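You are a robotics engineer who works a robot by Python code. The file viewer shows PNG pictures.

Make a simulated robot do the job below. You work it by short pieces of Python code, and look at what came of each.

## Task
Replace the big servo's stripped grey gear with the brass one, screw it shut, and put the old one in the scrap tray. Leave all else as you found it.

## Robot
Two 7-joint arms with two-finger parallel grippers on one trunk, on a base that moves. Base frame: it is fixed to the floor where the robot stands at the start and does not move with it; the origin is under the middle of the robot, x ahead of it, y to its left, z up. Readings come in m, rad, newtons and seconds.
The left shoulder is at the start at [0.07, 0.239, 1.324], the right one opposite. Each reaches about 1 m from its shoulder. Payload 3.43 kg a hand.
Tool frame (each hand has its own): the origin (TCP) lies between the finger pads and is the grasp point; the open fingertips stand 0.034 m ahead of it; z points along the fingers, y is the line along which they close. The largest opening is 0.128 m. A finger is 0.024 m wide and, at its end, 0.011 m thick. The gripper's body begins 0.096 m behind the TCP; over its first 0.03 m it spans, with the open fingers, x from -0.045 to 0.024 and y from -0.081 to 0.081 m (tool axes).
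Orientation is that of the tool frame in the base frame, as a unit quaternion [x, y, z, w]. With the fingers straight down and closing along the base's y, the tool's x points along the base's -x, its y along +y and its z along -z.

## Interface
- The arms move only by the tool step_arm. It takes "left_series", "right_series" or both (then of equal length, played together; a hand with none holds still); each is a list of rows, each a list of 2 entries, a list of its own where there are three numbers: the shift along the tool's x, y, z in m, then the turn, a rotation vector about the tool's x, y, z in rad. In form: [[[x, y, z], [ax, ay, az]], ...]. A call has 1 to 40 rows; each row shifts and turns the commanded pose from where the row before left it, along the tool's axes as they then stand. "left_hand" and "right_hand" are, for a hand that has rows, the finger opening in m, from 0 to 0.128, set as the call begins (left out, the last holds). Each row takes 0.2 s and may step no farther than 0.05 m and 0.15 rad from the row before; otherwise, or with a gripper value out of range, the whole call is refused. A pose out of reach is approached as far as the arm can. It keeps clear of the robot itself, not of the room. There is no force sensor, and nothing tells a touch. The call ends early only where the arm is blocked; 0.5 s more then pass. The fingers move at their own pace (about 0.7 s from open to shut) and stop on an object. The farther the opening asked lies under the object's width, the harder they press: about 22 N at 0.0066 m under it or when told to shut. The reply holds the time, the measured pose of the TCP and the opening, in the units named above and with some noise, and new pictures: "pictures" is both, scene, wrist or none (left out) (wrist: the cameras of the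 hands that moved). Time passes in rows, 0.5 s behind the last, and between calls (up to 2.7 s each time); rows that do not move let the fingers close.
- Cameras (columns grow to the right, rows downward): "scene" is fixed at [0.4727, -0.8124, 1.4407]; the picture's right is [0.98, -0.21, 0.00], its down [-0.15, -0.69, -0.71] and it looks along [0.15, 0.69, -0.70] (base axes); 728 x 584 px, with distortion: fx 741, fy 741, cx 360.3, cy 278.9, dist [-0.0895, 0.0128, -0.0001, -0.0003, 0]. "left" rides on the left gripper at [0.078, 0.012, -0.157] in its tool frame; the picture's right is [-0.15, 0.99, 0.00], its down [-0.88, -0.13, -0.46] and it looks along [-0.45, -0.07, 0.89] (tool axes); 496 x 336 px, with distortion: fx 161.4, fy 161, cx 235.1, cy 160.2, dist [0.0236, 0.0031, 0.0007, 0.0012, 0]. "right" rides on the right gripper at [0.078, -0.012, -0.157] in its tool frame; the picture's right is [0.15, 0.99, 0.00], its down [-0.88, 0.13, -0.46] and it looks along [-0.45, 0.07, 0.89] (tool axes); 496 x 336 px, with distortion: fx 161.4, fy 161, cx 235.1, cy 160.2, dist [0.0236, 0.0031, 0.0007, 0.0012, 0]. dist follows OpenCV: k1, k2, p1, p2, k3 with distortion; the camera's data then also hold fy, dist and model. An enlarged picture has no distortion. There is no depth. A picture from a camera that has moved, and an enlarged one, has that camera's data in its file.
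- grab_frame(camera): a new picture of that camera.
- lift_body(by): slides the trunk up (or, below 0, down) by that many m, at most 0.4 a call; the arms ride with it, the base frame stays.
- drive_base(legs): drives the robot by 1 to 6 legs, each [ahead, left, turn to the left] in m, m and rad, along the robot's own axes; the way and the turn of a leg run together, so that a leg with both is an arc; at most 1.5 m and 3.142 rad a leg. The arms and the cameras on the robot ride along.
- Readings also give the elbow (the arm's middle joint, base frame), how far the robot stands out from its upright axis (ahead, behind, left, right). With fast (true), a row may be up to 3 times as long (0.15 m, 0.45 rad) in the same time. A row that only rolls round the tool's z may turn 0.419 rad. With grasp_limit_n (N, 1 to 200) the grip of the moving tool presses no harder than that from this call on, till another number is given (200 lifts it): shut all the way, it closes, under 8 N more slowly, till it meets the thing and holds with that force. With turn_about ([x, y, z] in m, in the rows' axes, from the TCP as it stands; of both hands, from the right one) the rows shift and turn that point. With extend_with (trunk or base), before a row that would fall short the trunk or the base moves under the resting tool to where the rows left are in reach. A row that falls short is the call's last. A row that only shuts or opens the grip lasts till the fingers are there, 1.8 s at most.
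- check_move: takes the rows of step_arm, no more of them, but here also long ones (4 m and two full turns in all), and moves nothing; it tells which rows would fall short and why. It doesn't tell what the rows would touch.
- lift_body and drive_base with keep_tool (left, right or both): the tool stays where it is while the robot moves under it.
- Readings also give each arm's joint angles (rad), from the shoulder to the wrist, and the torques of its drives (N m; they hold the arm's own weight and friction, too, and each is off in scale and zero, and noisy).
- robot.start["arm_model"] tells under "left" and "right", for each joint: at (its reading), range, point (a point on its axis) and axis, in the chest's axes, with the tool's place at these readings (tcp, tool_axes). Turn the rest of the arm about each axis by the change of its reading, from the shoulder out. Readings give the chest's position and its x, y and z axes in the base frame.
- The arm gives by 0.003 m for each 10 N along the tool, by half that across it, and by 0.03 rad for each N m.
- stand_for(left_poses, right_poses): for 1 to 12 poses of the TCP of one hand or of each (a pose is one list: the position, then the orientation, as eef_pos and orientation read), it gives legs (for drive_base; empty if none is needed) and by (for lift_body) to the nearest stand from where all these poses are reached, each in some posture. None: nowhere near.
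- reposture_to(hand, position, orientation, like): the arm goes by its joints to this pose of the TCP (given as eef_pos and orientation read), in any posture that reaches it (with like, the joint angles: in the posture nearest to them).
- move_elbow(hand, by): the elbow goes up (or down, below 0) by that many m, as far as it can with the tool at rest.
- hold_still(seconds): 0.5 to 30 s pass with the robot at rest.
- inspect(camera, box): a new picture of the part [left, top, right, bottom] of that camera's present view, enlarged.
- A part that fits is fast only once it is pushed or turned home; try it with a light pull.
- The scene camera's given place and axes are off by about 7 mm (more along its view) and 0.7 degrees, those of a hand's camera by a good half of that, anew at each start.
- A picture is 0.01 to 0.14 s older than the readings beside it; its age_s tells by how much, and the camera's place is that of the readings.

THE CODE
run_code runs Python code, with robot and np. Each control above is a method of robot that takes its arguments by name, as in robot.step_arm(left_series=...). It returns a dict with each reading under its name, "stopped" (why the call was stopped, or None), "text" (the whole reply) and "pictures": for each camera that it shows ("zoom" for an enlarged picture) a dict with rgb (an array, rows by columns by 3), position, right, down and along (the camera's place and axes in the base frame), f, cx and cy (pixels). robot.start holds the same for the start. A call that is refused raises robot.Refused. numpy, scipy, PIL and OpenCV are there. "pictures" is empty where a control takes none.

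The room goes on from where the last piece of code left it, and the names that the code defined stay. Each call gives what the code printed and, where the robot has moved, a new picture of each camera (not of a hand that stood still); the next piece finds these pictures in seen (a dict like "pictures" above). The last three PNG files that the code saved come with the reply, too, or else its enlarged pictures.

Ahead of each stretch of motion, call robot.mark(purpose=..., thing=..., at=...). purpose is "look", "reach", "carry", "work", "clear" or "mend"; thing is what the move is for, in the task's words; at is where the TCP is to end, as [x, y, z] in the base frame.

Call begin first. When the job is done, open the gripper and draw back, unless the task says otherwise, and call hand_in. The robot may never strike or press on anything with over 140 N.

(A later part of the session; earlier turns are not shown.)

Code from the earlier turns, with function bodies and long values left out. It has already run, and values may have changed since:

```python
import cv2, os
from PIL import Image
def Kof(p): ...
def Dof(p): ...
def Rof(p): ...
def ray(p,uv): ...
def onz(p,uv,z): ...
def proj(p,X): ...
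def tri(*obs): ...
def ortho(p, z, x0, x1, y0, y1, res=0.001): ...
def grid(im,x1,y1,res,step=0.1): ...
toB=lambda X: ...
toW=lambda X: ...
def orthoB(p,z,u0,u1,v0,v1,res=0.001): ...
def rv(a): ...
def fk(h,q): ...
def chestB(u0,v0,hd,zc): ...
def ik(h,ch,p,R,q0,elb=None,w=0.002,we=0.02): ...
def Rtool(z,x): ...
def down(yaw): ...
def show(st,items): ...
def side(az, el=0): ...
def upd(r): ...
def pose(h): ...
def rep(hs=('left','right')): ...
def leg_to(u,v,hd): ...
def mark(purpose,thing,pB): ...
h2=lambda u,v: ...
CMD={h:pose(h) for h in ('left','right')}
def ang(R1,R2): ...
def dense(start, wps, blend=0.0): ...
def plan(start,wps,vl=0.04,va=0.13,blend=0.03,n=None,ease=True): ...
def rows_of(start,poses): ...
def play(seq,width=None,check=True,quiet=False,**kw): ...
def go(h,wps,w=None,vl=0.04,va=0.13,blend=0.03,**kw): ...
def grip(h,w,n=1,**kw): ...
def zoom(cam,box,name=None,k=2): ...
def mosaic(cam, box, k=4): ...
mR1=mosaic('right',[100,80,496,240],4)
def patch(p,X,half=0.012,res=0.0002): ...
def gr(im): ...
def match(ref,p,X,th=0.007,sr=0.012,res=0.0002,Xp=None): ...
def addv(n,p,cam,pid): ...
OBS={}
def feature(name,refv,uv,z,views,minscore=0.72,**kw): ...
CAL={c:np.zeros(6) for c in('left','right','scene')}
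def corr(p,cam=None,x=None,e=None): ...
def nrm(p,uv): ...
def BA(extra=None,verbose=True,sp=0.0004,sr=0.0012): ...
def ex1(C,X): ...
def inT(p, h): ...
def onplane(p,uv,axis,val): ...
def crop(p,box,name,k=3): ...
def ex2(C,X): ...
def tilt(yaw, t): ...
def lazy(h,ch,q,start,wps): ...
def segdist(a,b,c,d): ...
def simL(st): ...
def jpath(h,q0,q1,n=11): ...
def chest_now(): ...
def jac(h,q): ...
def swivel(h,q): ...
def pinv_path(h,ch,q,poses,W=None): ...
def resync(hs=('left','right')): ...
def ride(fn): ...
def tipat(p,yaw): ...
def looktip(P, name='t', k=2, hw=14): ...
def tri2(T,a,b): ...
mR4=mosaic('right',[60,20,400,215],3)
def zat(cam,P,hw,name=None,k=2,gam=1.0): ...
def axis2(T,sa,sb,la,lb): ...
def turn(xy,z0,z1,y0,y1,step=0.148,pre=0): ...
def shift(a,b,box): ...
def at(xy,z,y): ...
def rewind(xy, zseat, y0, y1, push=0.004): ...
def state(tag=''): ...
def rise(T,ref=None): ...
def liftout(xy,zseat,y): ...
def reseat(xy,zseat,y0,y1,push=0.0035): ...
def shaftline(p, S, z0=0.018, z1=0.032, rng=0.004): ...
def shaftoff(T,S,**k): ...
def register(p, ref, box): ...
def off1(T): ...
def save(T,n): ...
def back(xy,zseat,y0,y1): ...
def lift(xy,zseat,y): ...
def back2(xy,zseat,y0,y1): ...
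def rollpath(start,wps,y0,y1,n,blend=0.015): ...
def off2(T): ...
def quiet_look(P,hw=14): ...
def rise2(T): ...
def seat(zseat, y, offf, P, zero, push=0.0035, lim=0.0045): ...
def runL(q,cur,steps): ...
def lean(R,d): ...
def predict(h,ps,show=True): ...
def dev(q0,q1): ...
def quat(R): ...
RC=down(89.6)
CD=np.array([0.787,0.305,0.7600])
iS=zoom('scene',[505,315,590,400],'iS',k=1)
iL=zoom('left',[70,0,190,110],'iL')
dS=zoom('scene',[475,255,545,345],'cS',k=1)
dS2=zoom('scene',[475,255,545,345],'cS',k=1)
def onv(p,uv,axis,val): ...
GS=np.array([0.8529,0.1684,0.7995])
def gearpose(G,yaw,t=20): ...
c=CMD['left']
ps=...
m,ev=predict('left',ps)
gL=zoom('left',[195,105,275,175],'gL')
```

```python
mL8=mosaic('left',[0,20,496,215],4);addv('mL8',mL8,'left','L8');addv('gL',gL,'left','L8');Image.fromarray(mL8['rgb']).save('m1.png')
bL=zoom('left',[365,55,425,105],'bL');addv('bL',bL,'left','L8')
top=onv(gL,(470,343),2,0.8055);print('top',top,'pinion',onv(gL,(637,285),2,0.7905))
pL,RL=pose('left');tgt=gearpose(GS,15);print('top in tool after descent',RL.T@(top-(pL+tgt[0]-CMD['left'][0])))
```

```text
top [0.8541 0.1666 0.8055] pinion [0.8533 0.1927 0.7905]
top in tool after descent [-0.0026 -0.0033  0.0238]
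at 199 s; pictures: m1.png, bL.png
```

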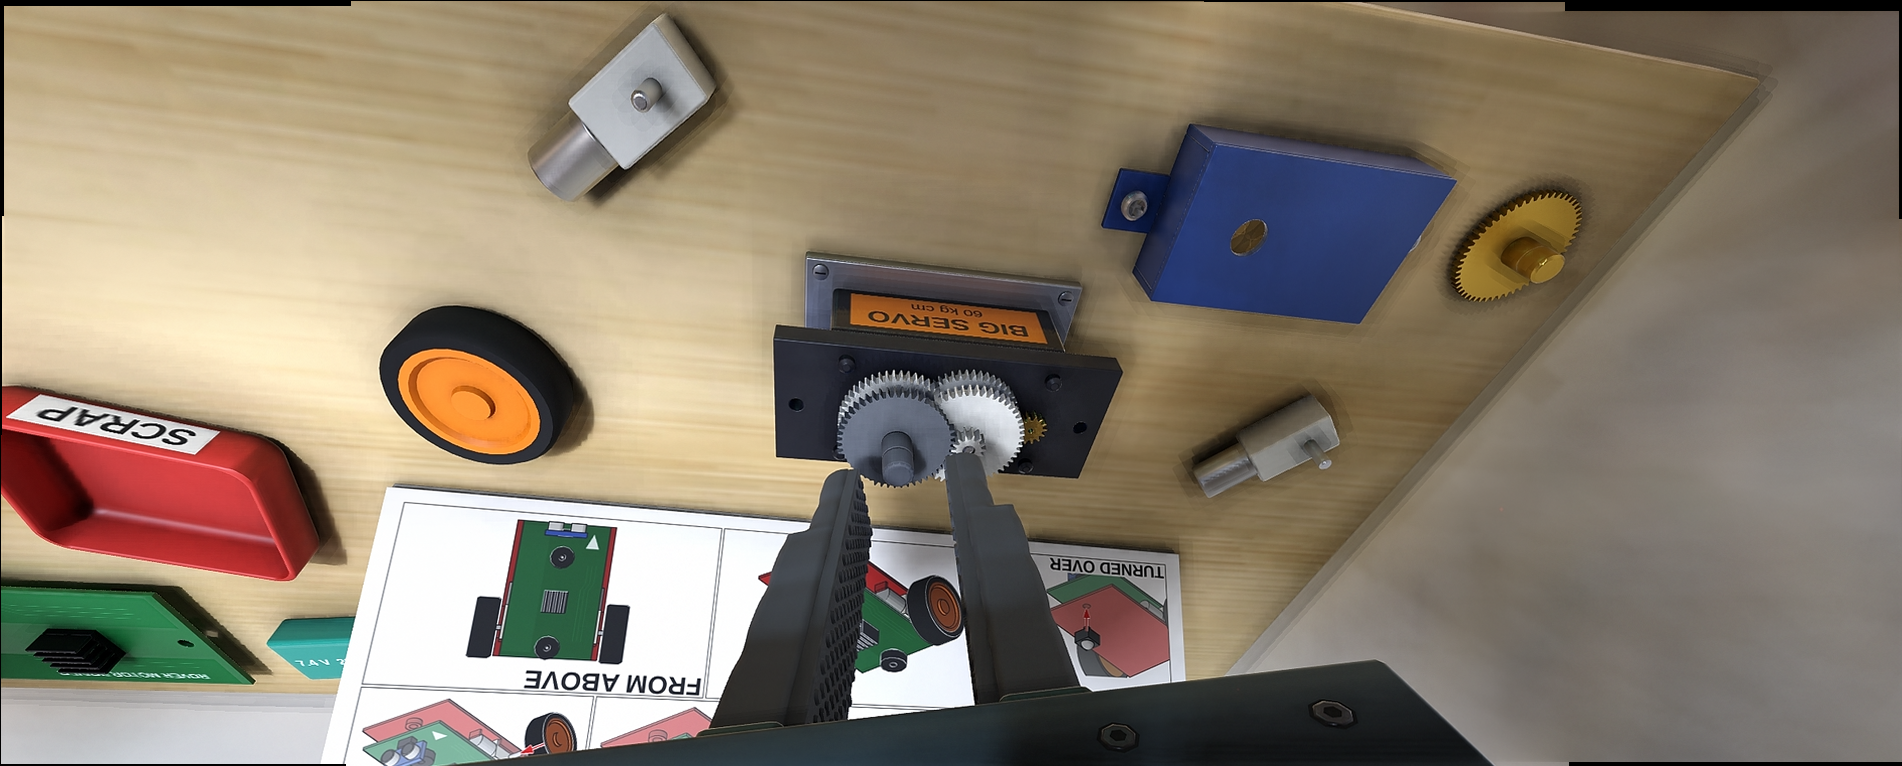

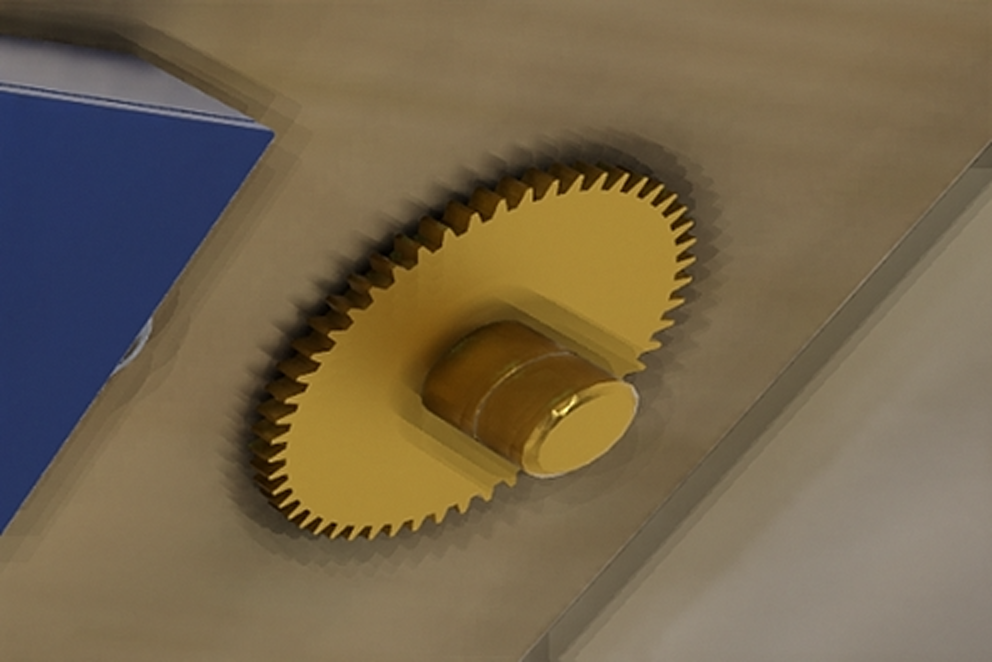

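```python
PG=tgt[0]+tgt[1]@[-0.0003,-0.0028,0]+[0,0,-0.0008]
go('left',[(PG+[0,0,0.012],tgt[1]),(PG,tgt[1])],vl=0.008,blend=0)
gL=zoom('left',[195,105,275,175],'gL');gS=zoom('scene',[505,305,595,395],'gS',k=1)
```

```text
left rows 4 err mm [-0.1  0.6 -0.2] rot [ 0.0028 -0.0026  0.0046]
t 200.1 stopped None
left p [0.8447 0.1639 0.8244] z [ 0.332  0.093 -0.939] x [-0.906 -0.246 -0.345] w 0.0262 elb [0.478 0.319 0.996] 
   q [0.171, 0.286, -0.529, 1.822, 0.08, -1.573, 0.817] tau [15.09, 2.72, 3.67, 8.28, -0.25, 0.3, 0.11]
at 200 s; pictures: scene, left, gL.png, gS.png
```

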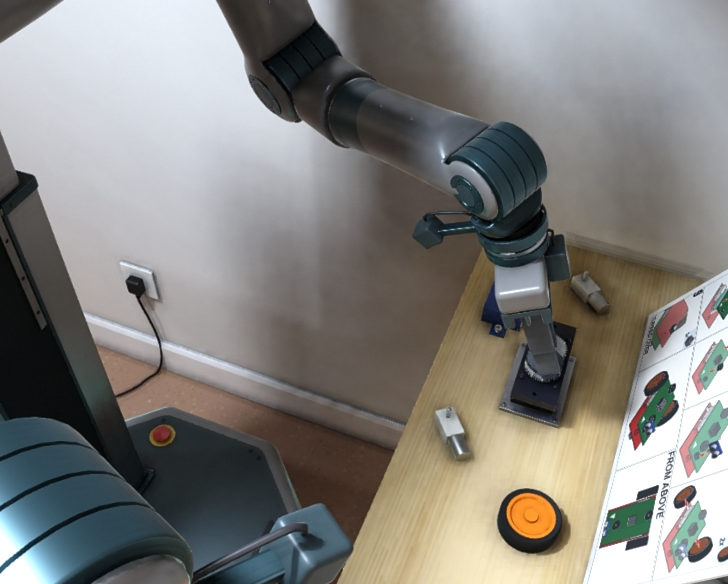

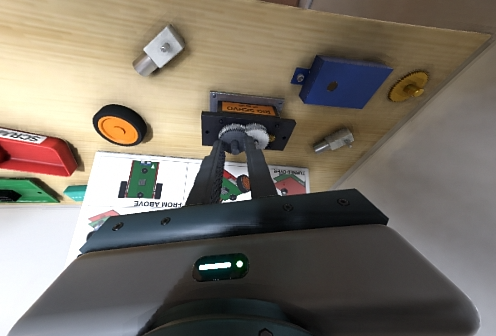

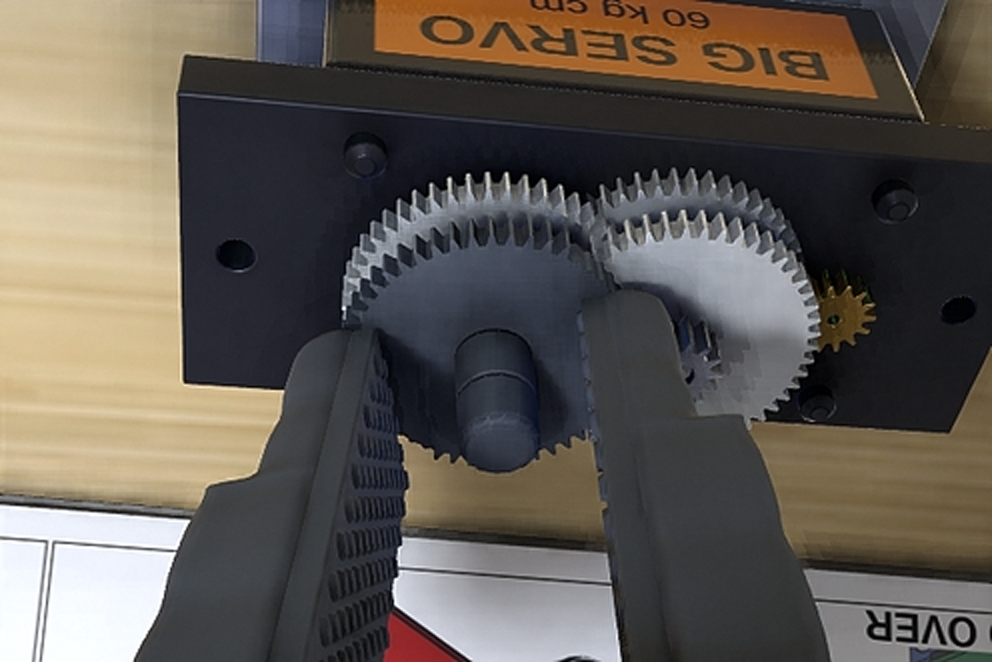

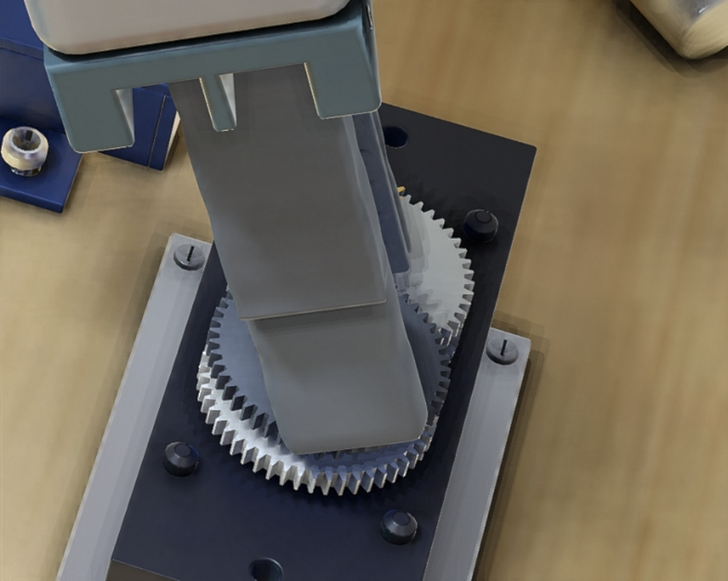

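```python
grip('left',0.0,quiet=True);rep(('left',))
GREY=dict(meas=pose('left'),cmd=CMD['left']);gL0=zoom('left',[195,105,275,175]);gS0=zoom('scene',[505,305,595,395],k=1)
mark('carry','grey gear',[0.935,-0.15,0.765])
go('left',[(PG+[0,0,0.032],tgt[1])],vl=0.008)
gL1=zoom('left',[195,105,275,175],'gL');gS1=zoom('scene',[505,305,595,395],'gS',k=1)
Image.fromarray(gL0['rgb']).save('gL0.png')
```

```text
t 200.7 stopped None
left p [0.8429 0.1647 0.8253] z [ 0.332  0.094 -0.939] x [-0.906 -0.246 -0.345] w 0.0097 elb [0.476 0.317 0.999] 
   q [0.171, 0.286, -0.531, 1.822, 0.077, -1.576, 0.817] tau [16.54, 0.57, 2.84, 8.49, 0.17, 0.46, 0.08]
left rows 6 err mm [-0.1 -0.8 -0.6] rot [ 0.0028 -0.0026  0.0046]
t 202.3 stopped None
left p [0.8447 0.1625 0.856 ] z [ 0.332  0.093 -0.939] x [-0.906 -0.246 -0.345] w 0.0097 elb [0.484 0.321 0.999] 
   q [0.19, 0.286, -0.517, 1.894, 0.094, -1.665, 0.81] tau [16.66, 2.25, 4.16, 8.27, -0.1, 0.13, 0.03]
at 202 s; pictures: scene, left, gL.png, gS.png, gL0.png
```

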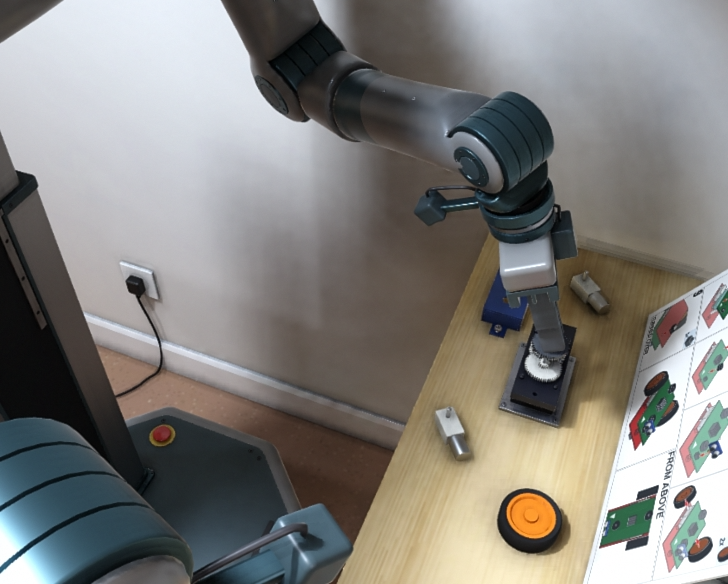

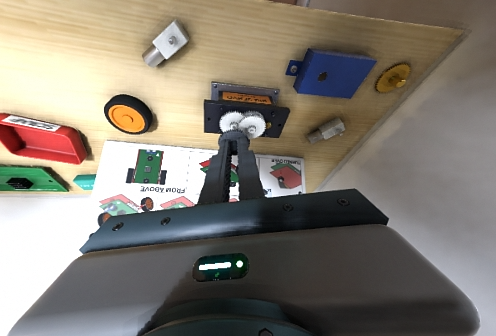

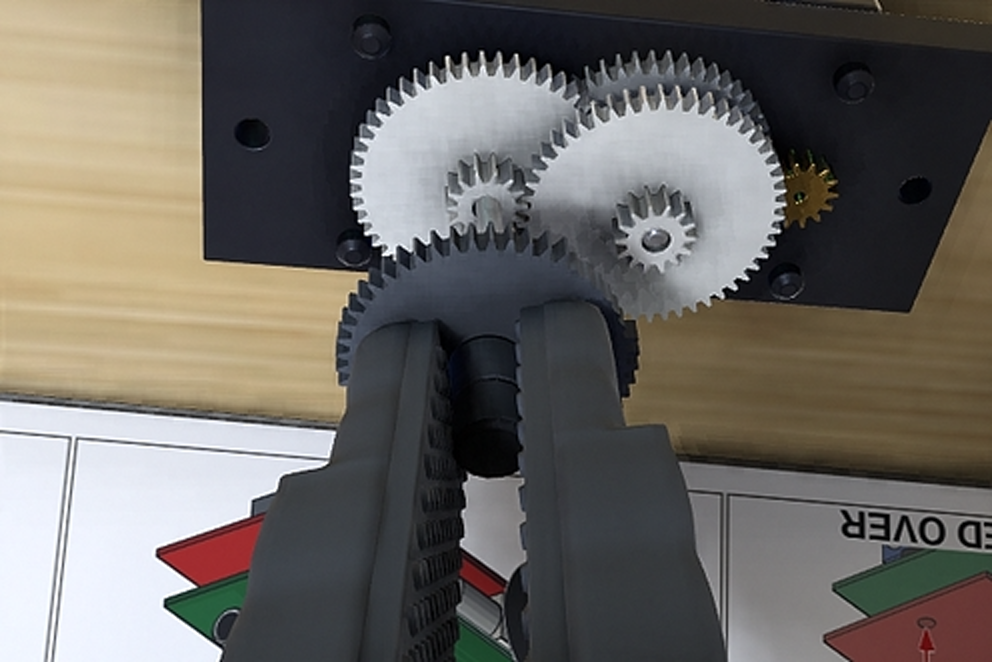

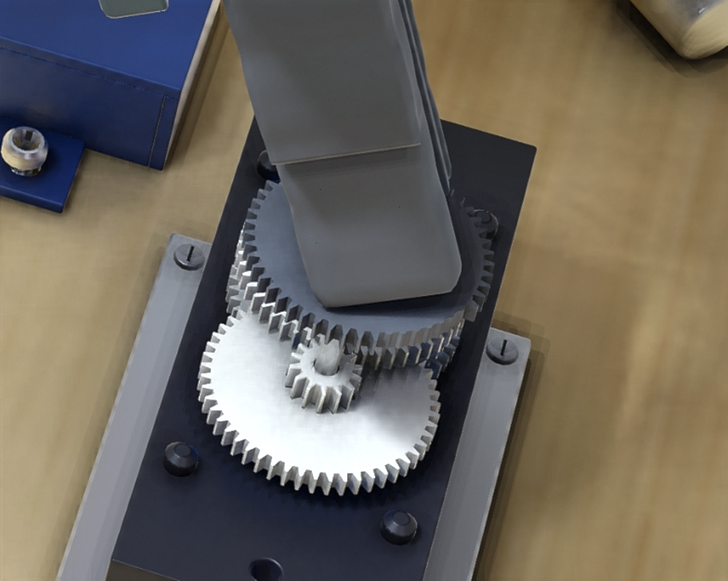

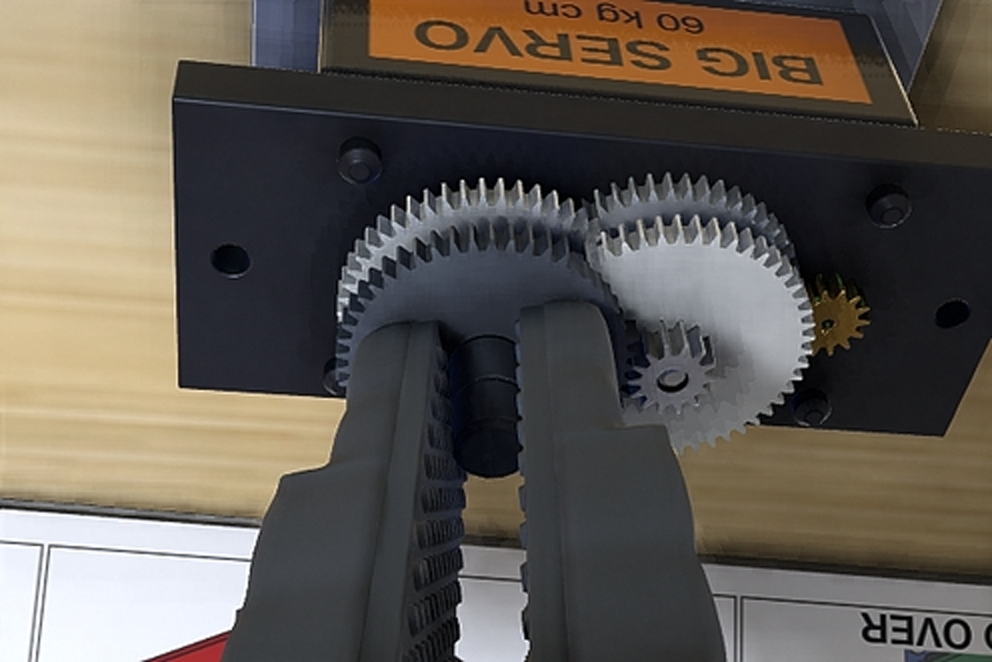

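```python
mR4['cam']='right';mL8['cam']='left';mR1['cam']='right'
ims=[]
for p_,z in((mR4,0.748),(mL8,0.748),(mR4,0.722)):
    ims.append(grid(orthoB(corr(p_),z,0.88,1.04,-0.25,-0.06,0.0004),1.04,-0.06,0.0004,0.02))
Image.fromarray(np.concatenate(ims,1)).save('o.png')
```

```text
at 202 s; pictures: o.png
```

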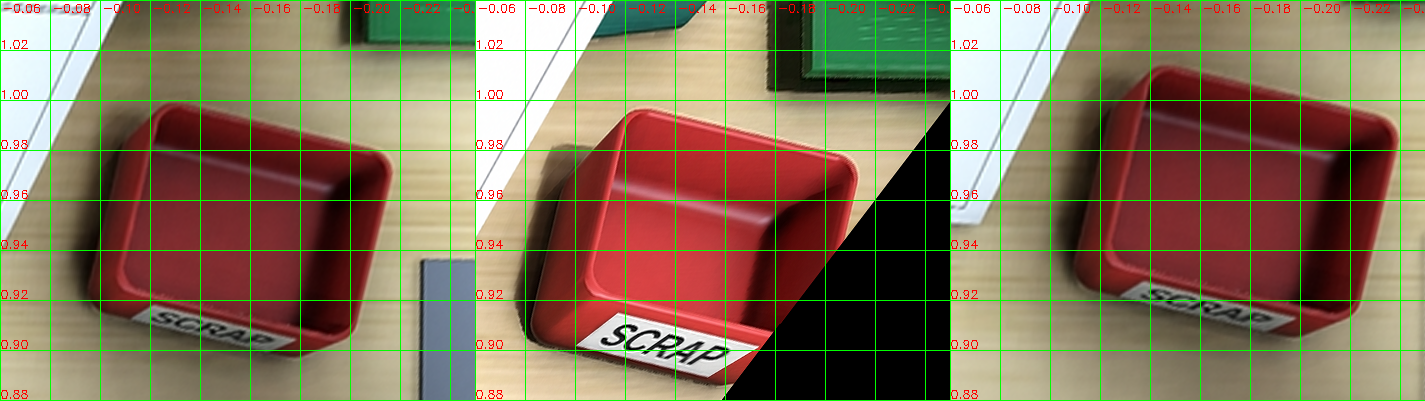

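```python
TR=np.array([0.950,-0.160,0.7425])
ps=plan(CMD['left'],[(CMD['left'][0]+[0,0,0.012],CMD['left'][1]),gearpose(TR+[-0.003,0,0.055],-13),gearpose(TR+[0,0,0.012],-13),gearpose(TR,-13)],blend=0.025,vl=0.035)
m,ev=predict('left',ps);print([(p+R@[0,0,0.0275]).round(3) for p,R in ps])
if m>0.03 and ev<0.37: play({'left':ps})
tL=zoom('left',[160,85,310,190],'gL');pS=zoom('scene',[512,330,578,390],'gS',k=1)
```

```text
left end [ 0.57 -0.25 -0.83  0.85  0.06 -1.13  0.61] sw 18 margins [1.36 0.15 1.74 0.62 2.77 0.32 2.2 ] elbow v max 0.313 end [0.62 0.08 1.07]
[array([0.857, 0.157, 0.839]), array([0.866, 0.125, 0.837]), array([0.875, 0.094, 0.833]), array([0.884, 0.062, 0.828]), array([0.893, 0.031, 0.824]), array([ 0.902, -0.001,  0.82 ]), array([ 0.911, -0.032,  0.815]), array([ 0.92 , -0.064,  0.811]), array([ 0.929, -0.095,  0.806]), array([ 0.938, -0.127,  0.802]), array([ 0.946, -0.155,  0.79 ]), array([ 0.95 , -0.16 ,  0.759]), array([ 0.95 , -0.16 ,  0.742])]
left rows 13 err mm [ 0.8  2.7 -1.6] rot [-0.0034  0.0038  0.0001]
t 205.3 stopped None
left p [ 0.9416 -0.1552  0.7667] z [ 0.33  -0.08  -0.941] x [-0.917  0.21  -0.339] w 0.0097 elb [0.626 0.095 1.069] 
   q [0.581, -0.22, -0.881, 0.885, 0.112, -1.141, 0.644] tau [23.36, -10.4, 2.52, 7.82, -0.19, 0.36, 0.06]
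at 205 s; pictures: scene, left, gL.png, gS.png
```

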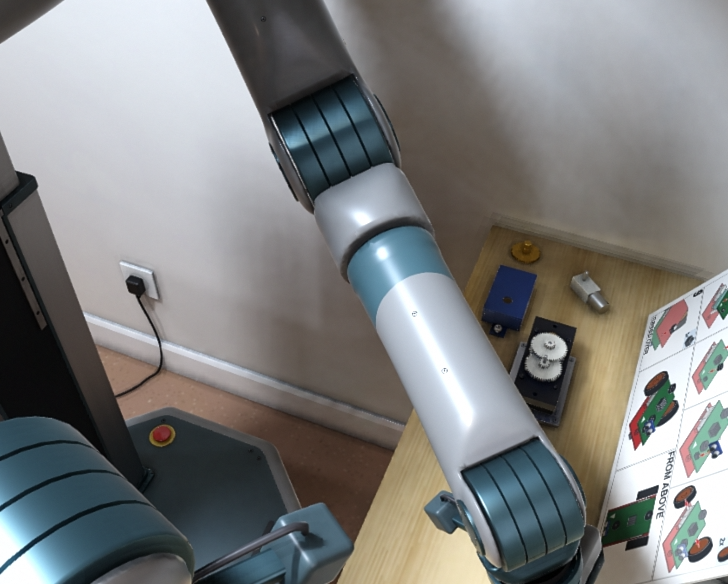

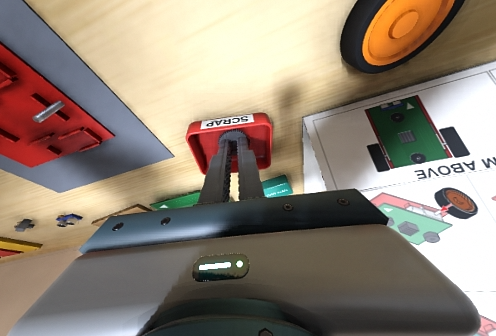

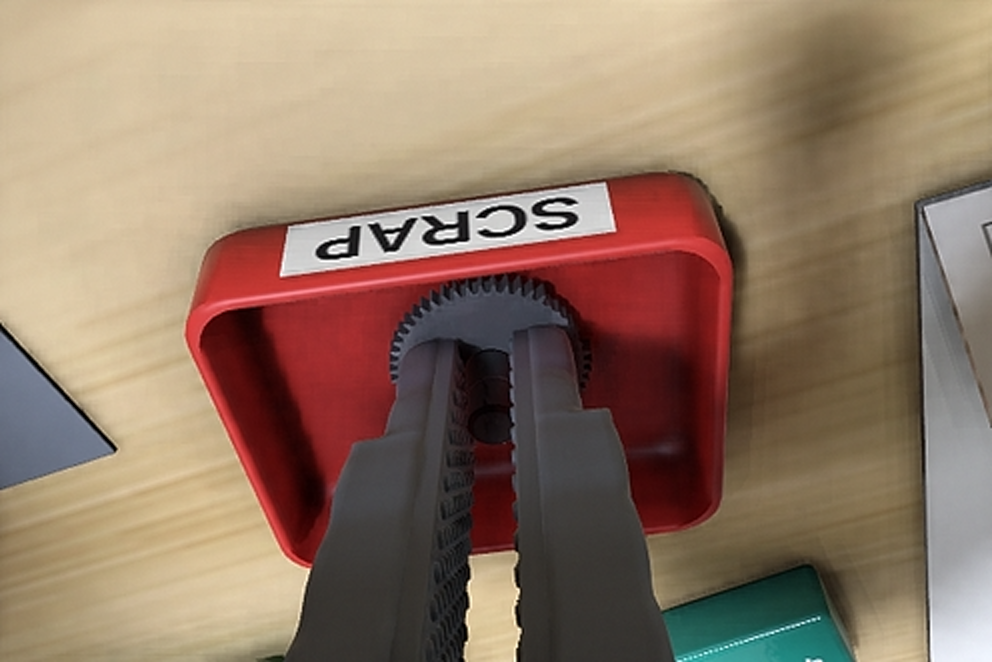

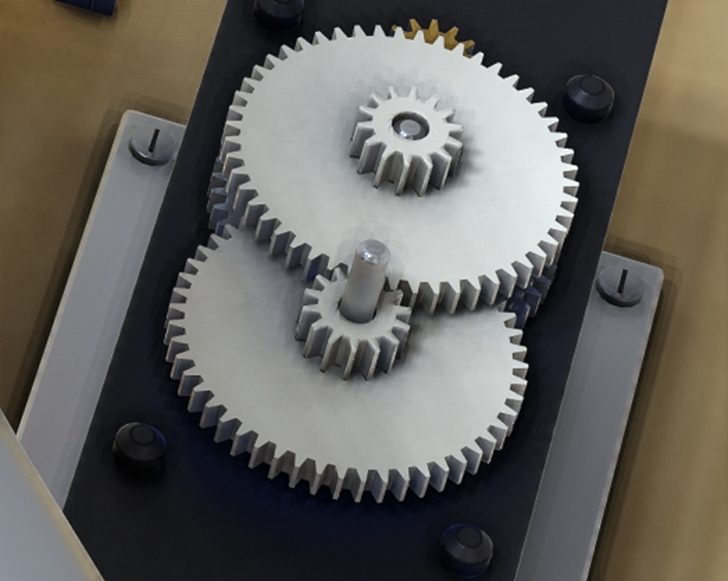

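```python
c=CMD['left']
play({'left':[(c[0]+[0,0,-0.002],c[1])]},quiet=True)
mark('clear','grey gear',c[0]+[0,0,0.05])
play({'left':[(c[0]+[0,0,-0.002],c[1])]*2+[(c[0]+[-0.002,0,0.015],c[1]),(c[0]+[-0.008,0.005,0.05],c[1])]},{'left':0.028})
tL=zoom('left',[160,60,310,165],'gL')
OBS['btop']['bL']=(587,431);OBS['corner']['mL8']=(1757,78);OBS['mpin']['mL8']=(641,99);OBS['mpin2']['mL8']=(1325,464);OBS['hub']['mL8']=(473,403);OBS['pl_fr']['mL8']=(820,272);OBS['pl_ff']['mL8']=(1066,298);OBS['card_r']['mL8']=(388,488)
C,E,XB=BA(ex2,verbose=False);print({k:(v*1000).round(1) for k,v in C.items()},(E['L8']*1000).round(1));print(XB['btop'],XB['gtop'],XB['corner'])
```

```text
left rows 4 err mm [-1.1  2.5  0.1] rot [-0.0034  0.0038  0.0001]
t 207.4 stopped None
left p [ 0.9318 -0.1504  0.8184] z [ 0.33  -0.08  -0.941] x [-0.917  0.21  -0.339] w 0.0281 elb [0.623 0.121 1.06 ] 
   q [0.565, -0.162, -0.894, 1.124, 0.131, -1.328, 0.661] tau [23.85, -9.67, 3.52, 8.36, -0.03, 0.18, 0.05]
{'left': array([ 0.8,  0.4, -4.9,  0.3, -0.6,  0.4]), 'right': array([1.3, 3.7, 0.8, 1.3, 1.4, 9.5]), 'scene': array([ 2.9, -2.5, -5.1, -1.8,  9.3,  3.3])} [ 0.4 -0.2 -0.1  0.8  1.8  0.1]
[0.7859 0.4155 0.7388] [0.853  0.168  0.8058] [0.7252 0.456  0.7191]
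at 207 s; pictures: scene, left, gL.png
```

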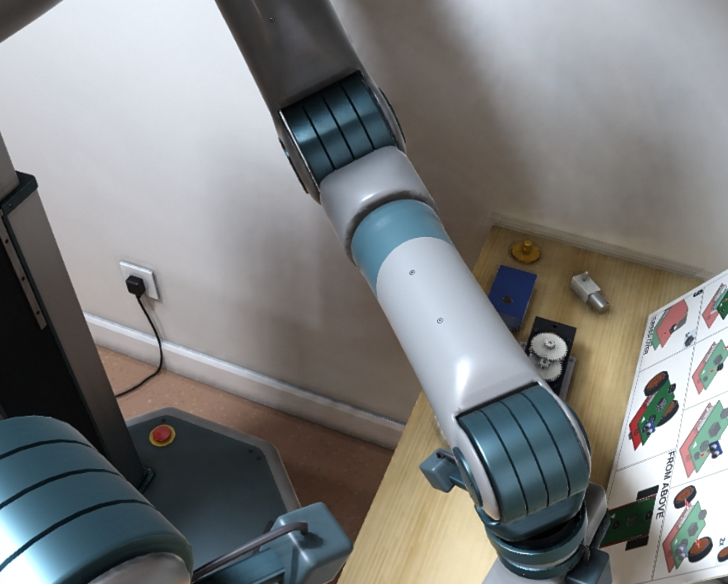

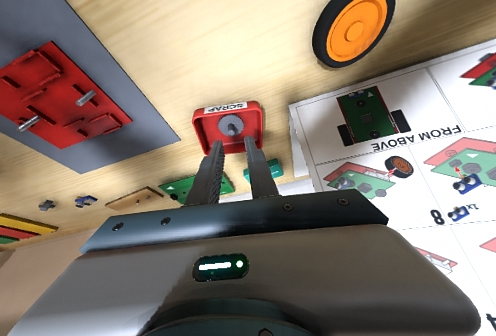

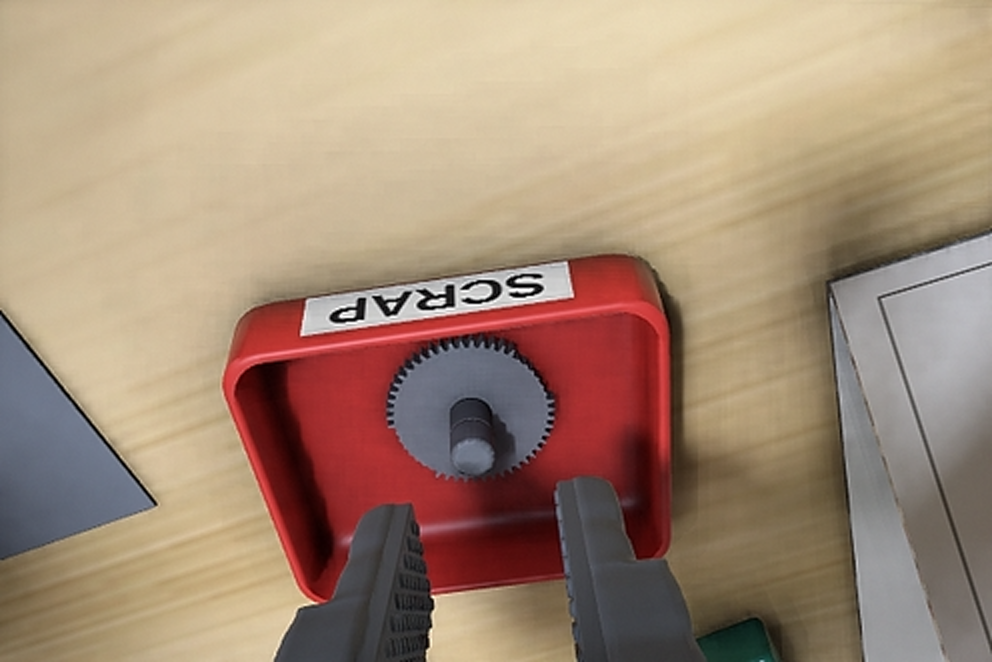

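```python
CAL.update(C)
GB=np.array([0.7859,0.4155,0.7325])
ps=plan(CMD['left'],[gearpose([0.885,0.04,0.84],20),gearpose([0.815,0.27,0.835],60),gearpose(GB+[0,-0.004,0.055],85),gearpose(GB+[0,0,0.024],85)],blend=0.04,vl=0.045,va=0.14)
m,ev=predict('left',ps);print([(p+R@[0,0,0.034]).round(3) for p,R in ps])
BODY=np.array([[x,y,z] for x in(-.065,.024) for y in(-.081,.081) for z in(-.096,-.16)]+[[x,y,.034] for x in(-.012,.012) for y in(-.03,.03)])
print('hand v max',max((BODY@R.T+p)[:,1].max() for p,R in ps))
mark('reach','brass gear',gearpose(GB,85)[0])
if m>0.03 and ev<0.37: play({'left':ps})
bL2=zoom('left',[195,100,275,170],'gL');bS=zoom('scene',[490,205,560,275],'gS',k=1)
```

```text
left end [ 0.07  0.32 -0.07  1.64 -0.03 -1.67  1.53] sw 26 margins [1.22 0.26 1.68 0.62 2.76 0.15 1.47] elbow v max 0.344 end [0.44 0.34 1.  ]
[array([ 0.938, -0.134,  0.792]), array([ 0.926, -0.092,  0.802]), array([ 0.914, -0.05 ,  0.812]), array([ 0.901, -0.008,  0.822]), array([0.889, 0.035, 0.831]), array([0.876, 0.078, 0.833]), array([0.863, 0.122, 0.832]), array([0.85 , 0.165, 0.831]), array([0.836, 0.208, 0.83 ]), array([0.823, 0.251, 0.829]), array([0.812, 0.294, 0.821]), array([0.803, 0.336, 0.808]), array([0.794, 0.377, 0.794]), array([0.787, 0.413, 0.771]), array([0.786, 0.418, 0.75 ])]
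hand v max 0.44132845389807734
left rows 15 err mm [-2.2 -0.   1.2] rot [-0.0047 -0.0005  0.0005]
t 211.4 stopped None
left p [0.7829 0.4061 0.7835] z [ 0.03   0.336 -0.941] x [-0.081 -0.938 -0.338] w 0.0281 elb [0.437 0.344 0.996] 
   q [0.056, 0.318, -0.063, 1.66, -0.024, -1.681, 1.525] tau [14.85, 7.69, 3.68, 7.8, -0.3, -0.08, 0.04]
at 211 s; pictures: scene, left, gL.png, gS.png
```

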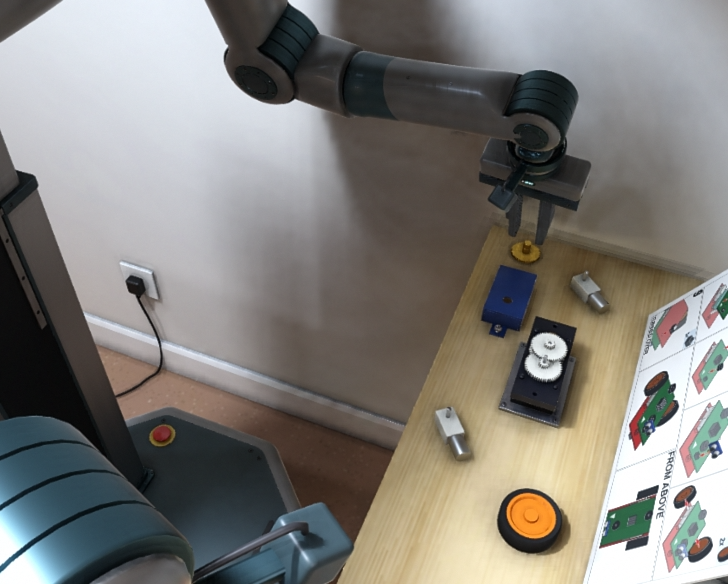

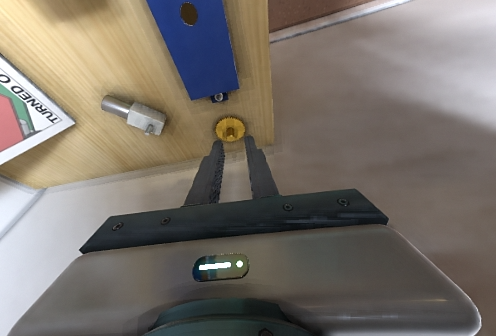

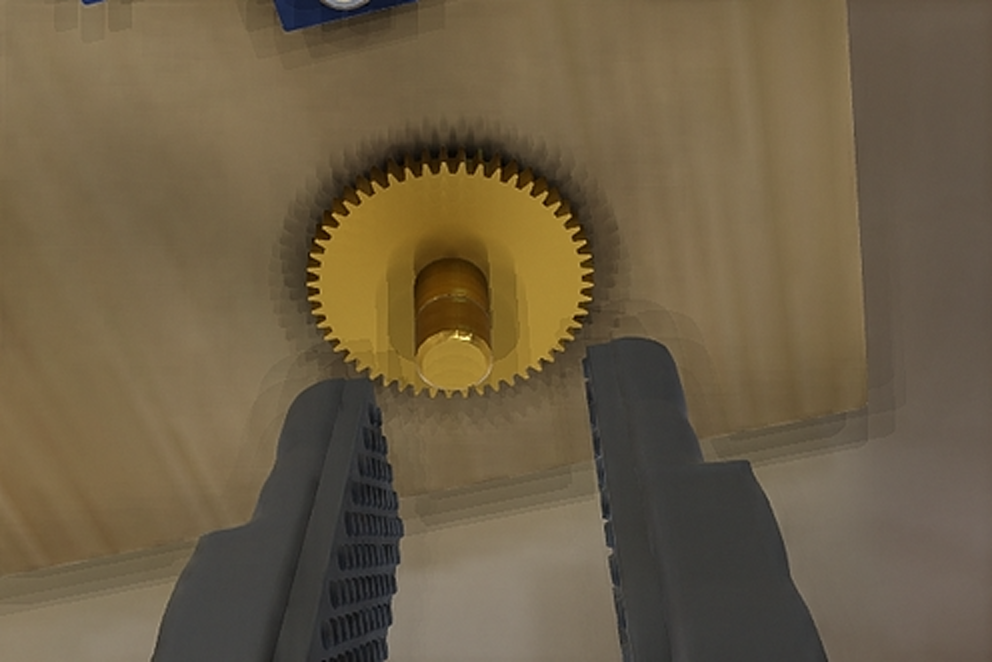

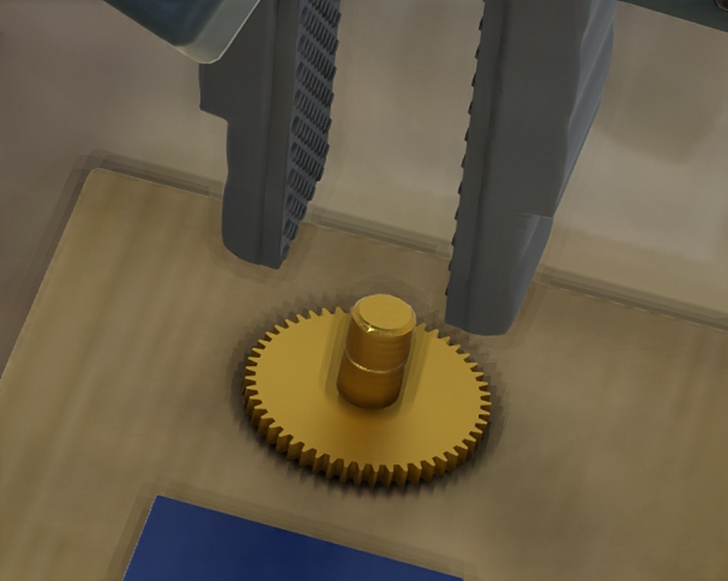

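```python
top=onv(bL2,(455,362),2,0.7388);print('top',top)
print('disc centre',onv(bL2,(451,279),1,top[1]),'edges',[onv(bL2,uv,2,0.7225) for uv in[(307,280),(594,266),(448,163),(455,399)]])
print('scene: top',onv(bS,(383,313),1,0.4155),'base',onv(bS,(368,388),1,0.4155),'tooth top/bottom',onv(bS,(352,468),1,0.4155-0.0215),onv(bS,(349,484),1,0.4155-0.0215))
g0=gL0;qg=inT(g0,'left');print('grey top in tool (gripped)',onplane(qg,(492,449),1,0.0))
pL,RL=pose('left');tgt=gearpose(GB,85);print('top in tool after descent',RL.T@(top-(pL+tgt[0]-CMD['left'][0])))
```

```text
top [0.7864 0.4135 0.7388]
disc centre [0.7864 0.4135 0.719 ] edges [array([0.8064, 0.4057, 0.7225]), array([0.7648, 0.4142, 0.7225]), array([0.7814, 0.3919, 0.7225]), array([0.7909, 0.4337, 0.7225])]
scene: top [0.7853 0.4155 0.7382] base [0.7855 0.4155 0.7206] tooth top/bottom [0.7875 0.394  0.7209] [0.7876 0.394  0.7171]
grey top in tool (gripped) [-0.0004  0.      0.0136]
top in tool after descent [-0.0002 -0.0028  0.0221]
at 211 s; pictures: none, as the robot has not moved
```

```python
GB=np.array([0.7862,0.4112,0.7352]);tgt=gearpose(GB,85);PB=tgt[0]+[0.0018,0,-0.0003]
go('left',[(PB+[0,0,0.012],tgt[1]),(PB,tgt[1])],vl=0.008,blend=0)
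bL3=zoom('left',[195,105,275,175],'gL');bS=zoom('scene',[490,205,560,275],'gS',k=1)
```

```text
left rows 4 err mm [-1.6 -0.6  0.1] rot [-0.0037  0.0012  0.0008]
t 212.6 stopped None
left p [0.7856 0.4013 0.7608] z [ 0.028  0.337 -0.941] x [-0.082 -0.937 -0.338] w 0.0281 elb [0.438 0.336 0.996] 
   q [0.065, 0.298, -0.073, 1.588, -0.044, -1.618, 1.536] tau [13.59, 8.18, 3.87, 8.3, -0.23, 0.11, 0.02]
at 213 s; pictures: scene, left, gL.png, gS.png
```

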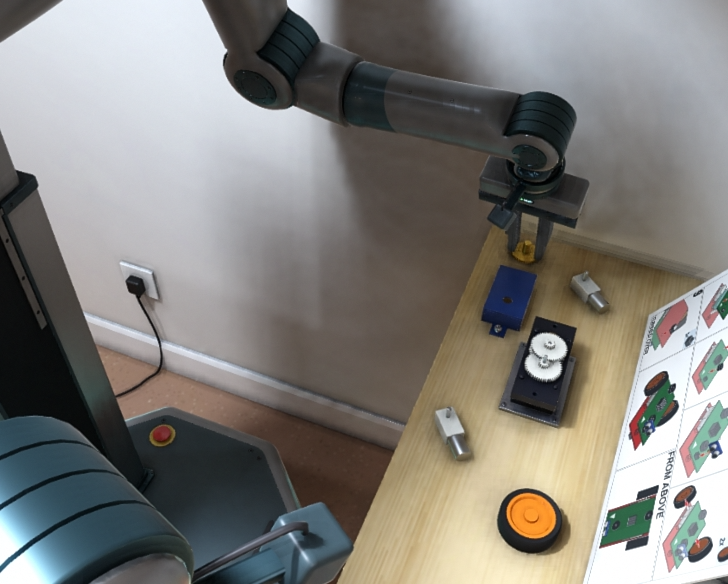

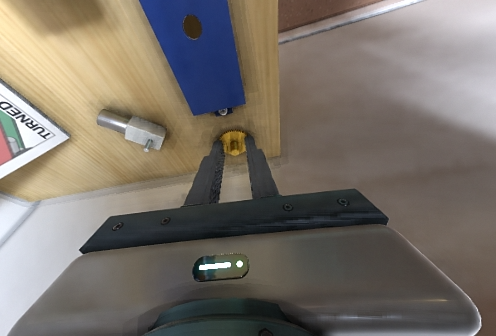

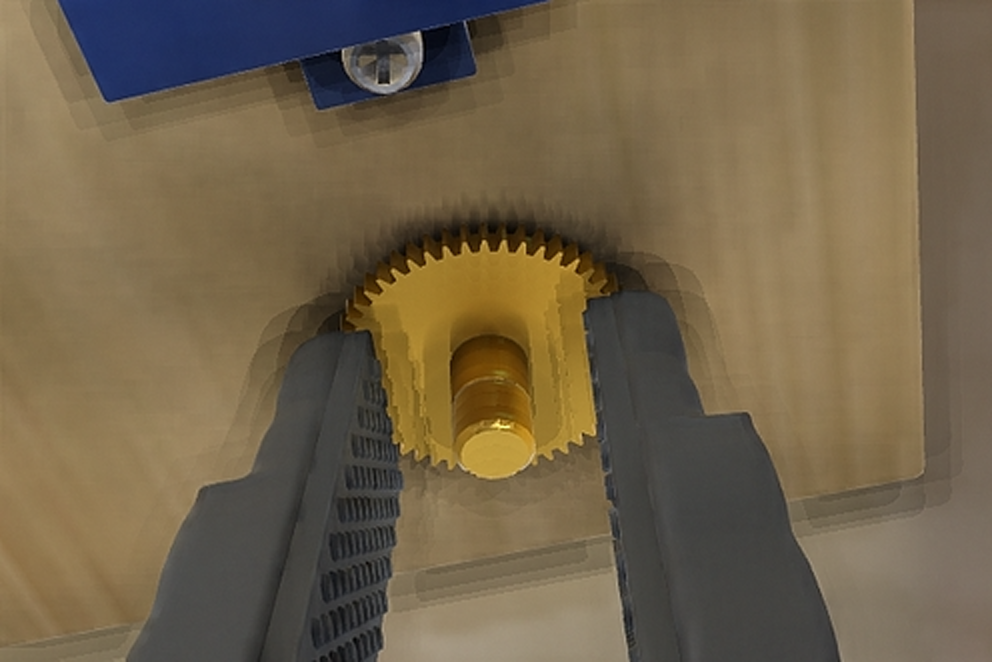

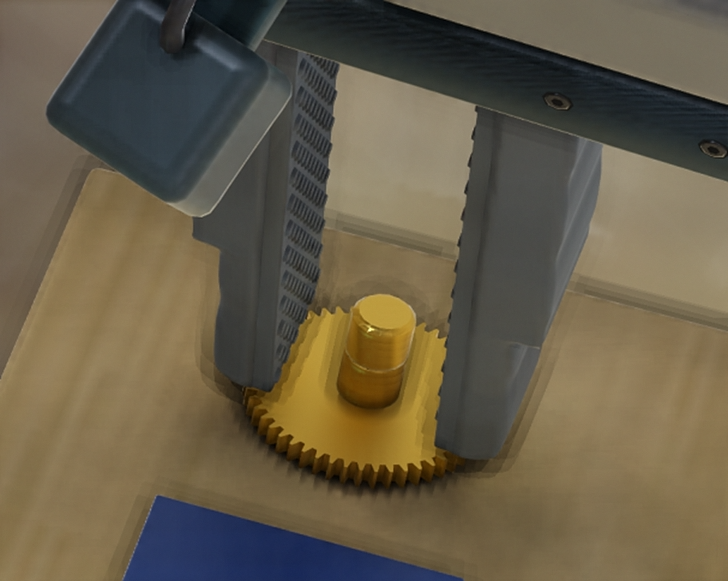

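```python
grip('left',0.0,quiet=True);rep(('left',))
BRASS=dict(meas=pose('left'),cmd=CMD['left'])
bL4=zoom('left',[195,105,275,175],'gL')
def polar(p,c,r0=0.016,r1=0.023,raw=False):
    a=np.radians(np.arange(0,360,0.25));r=np.arange(r0,r1,0.00005)
    P=np.stack([c[0]+np.outer(r,np.cos(a)),c[1]+np.outer(r,np.sin(a)),np.full((len(r),len(a)),c[2])],-1)
    uv=proj(p if raw else corr(p),toW(P.reshape(-1,3))).reshape(len(r),len(a),2).astype('f4')
    return cv2.remap(p['rgb'],uv[...,0],uv[...,1],cv2.INTER_CUBIC)
ims=[orthoB(corr(p_),z,c[0]-0.028,c[0]+0.028,c[1]-0.028,c[1]+0.028,0.00008) for p_,z,c in((gL0,0.7878,(0.853,0.168)),(bL4,0.7228,(0.786,0.411)))]
Image.fromarray(np.concatenate([cv2.resize(i,(700,700)) for i in ims],1)).save('o.png')
ims=[orthoB(corr(p_),0.7905,0.8536-0.012,0.8536+0.012,0.1935-0.012,0.1935+0.012,0.00005) for p_ in(iS,pS,gL0)]
Image.fromarray(np.concatenate([cv2.resize(i,(480,480)) for i in ims],1)).save('o2.png')
```

```text
t 213.4 stopped None
left p [0.7857 0.4017 0.7608] z [ 0.029  0.337 -0.941] x [-0.084 -0.937 -0.338] w 0.0098 elb [0.438 0.336 0.996] 
   q [0.065, 0.298, -0.073, 1.588, -0.044, -1.618, 1.534] tau [13.26, 7.88, 3.73, 7.97, -0.19, -0.05, 0.05]
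at 213 s; pictures: scene, left, gL.png, o.png, o2.png
```

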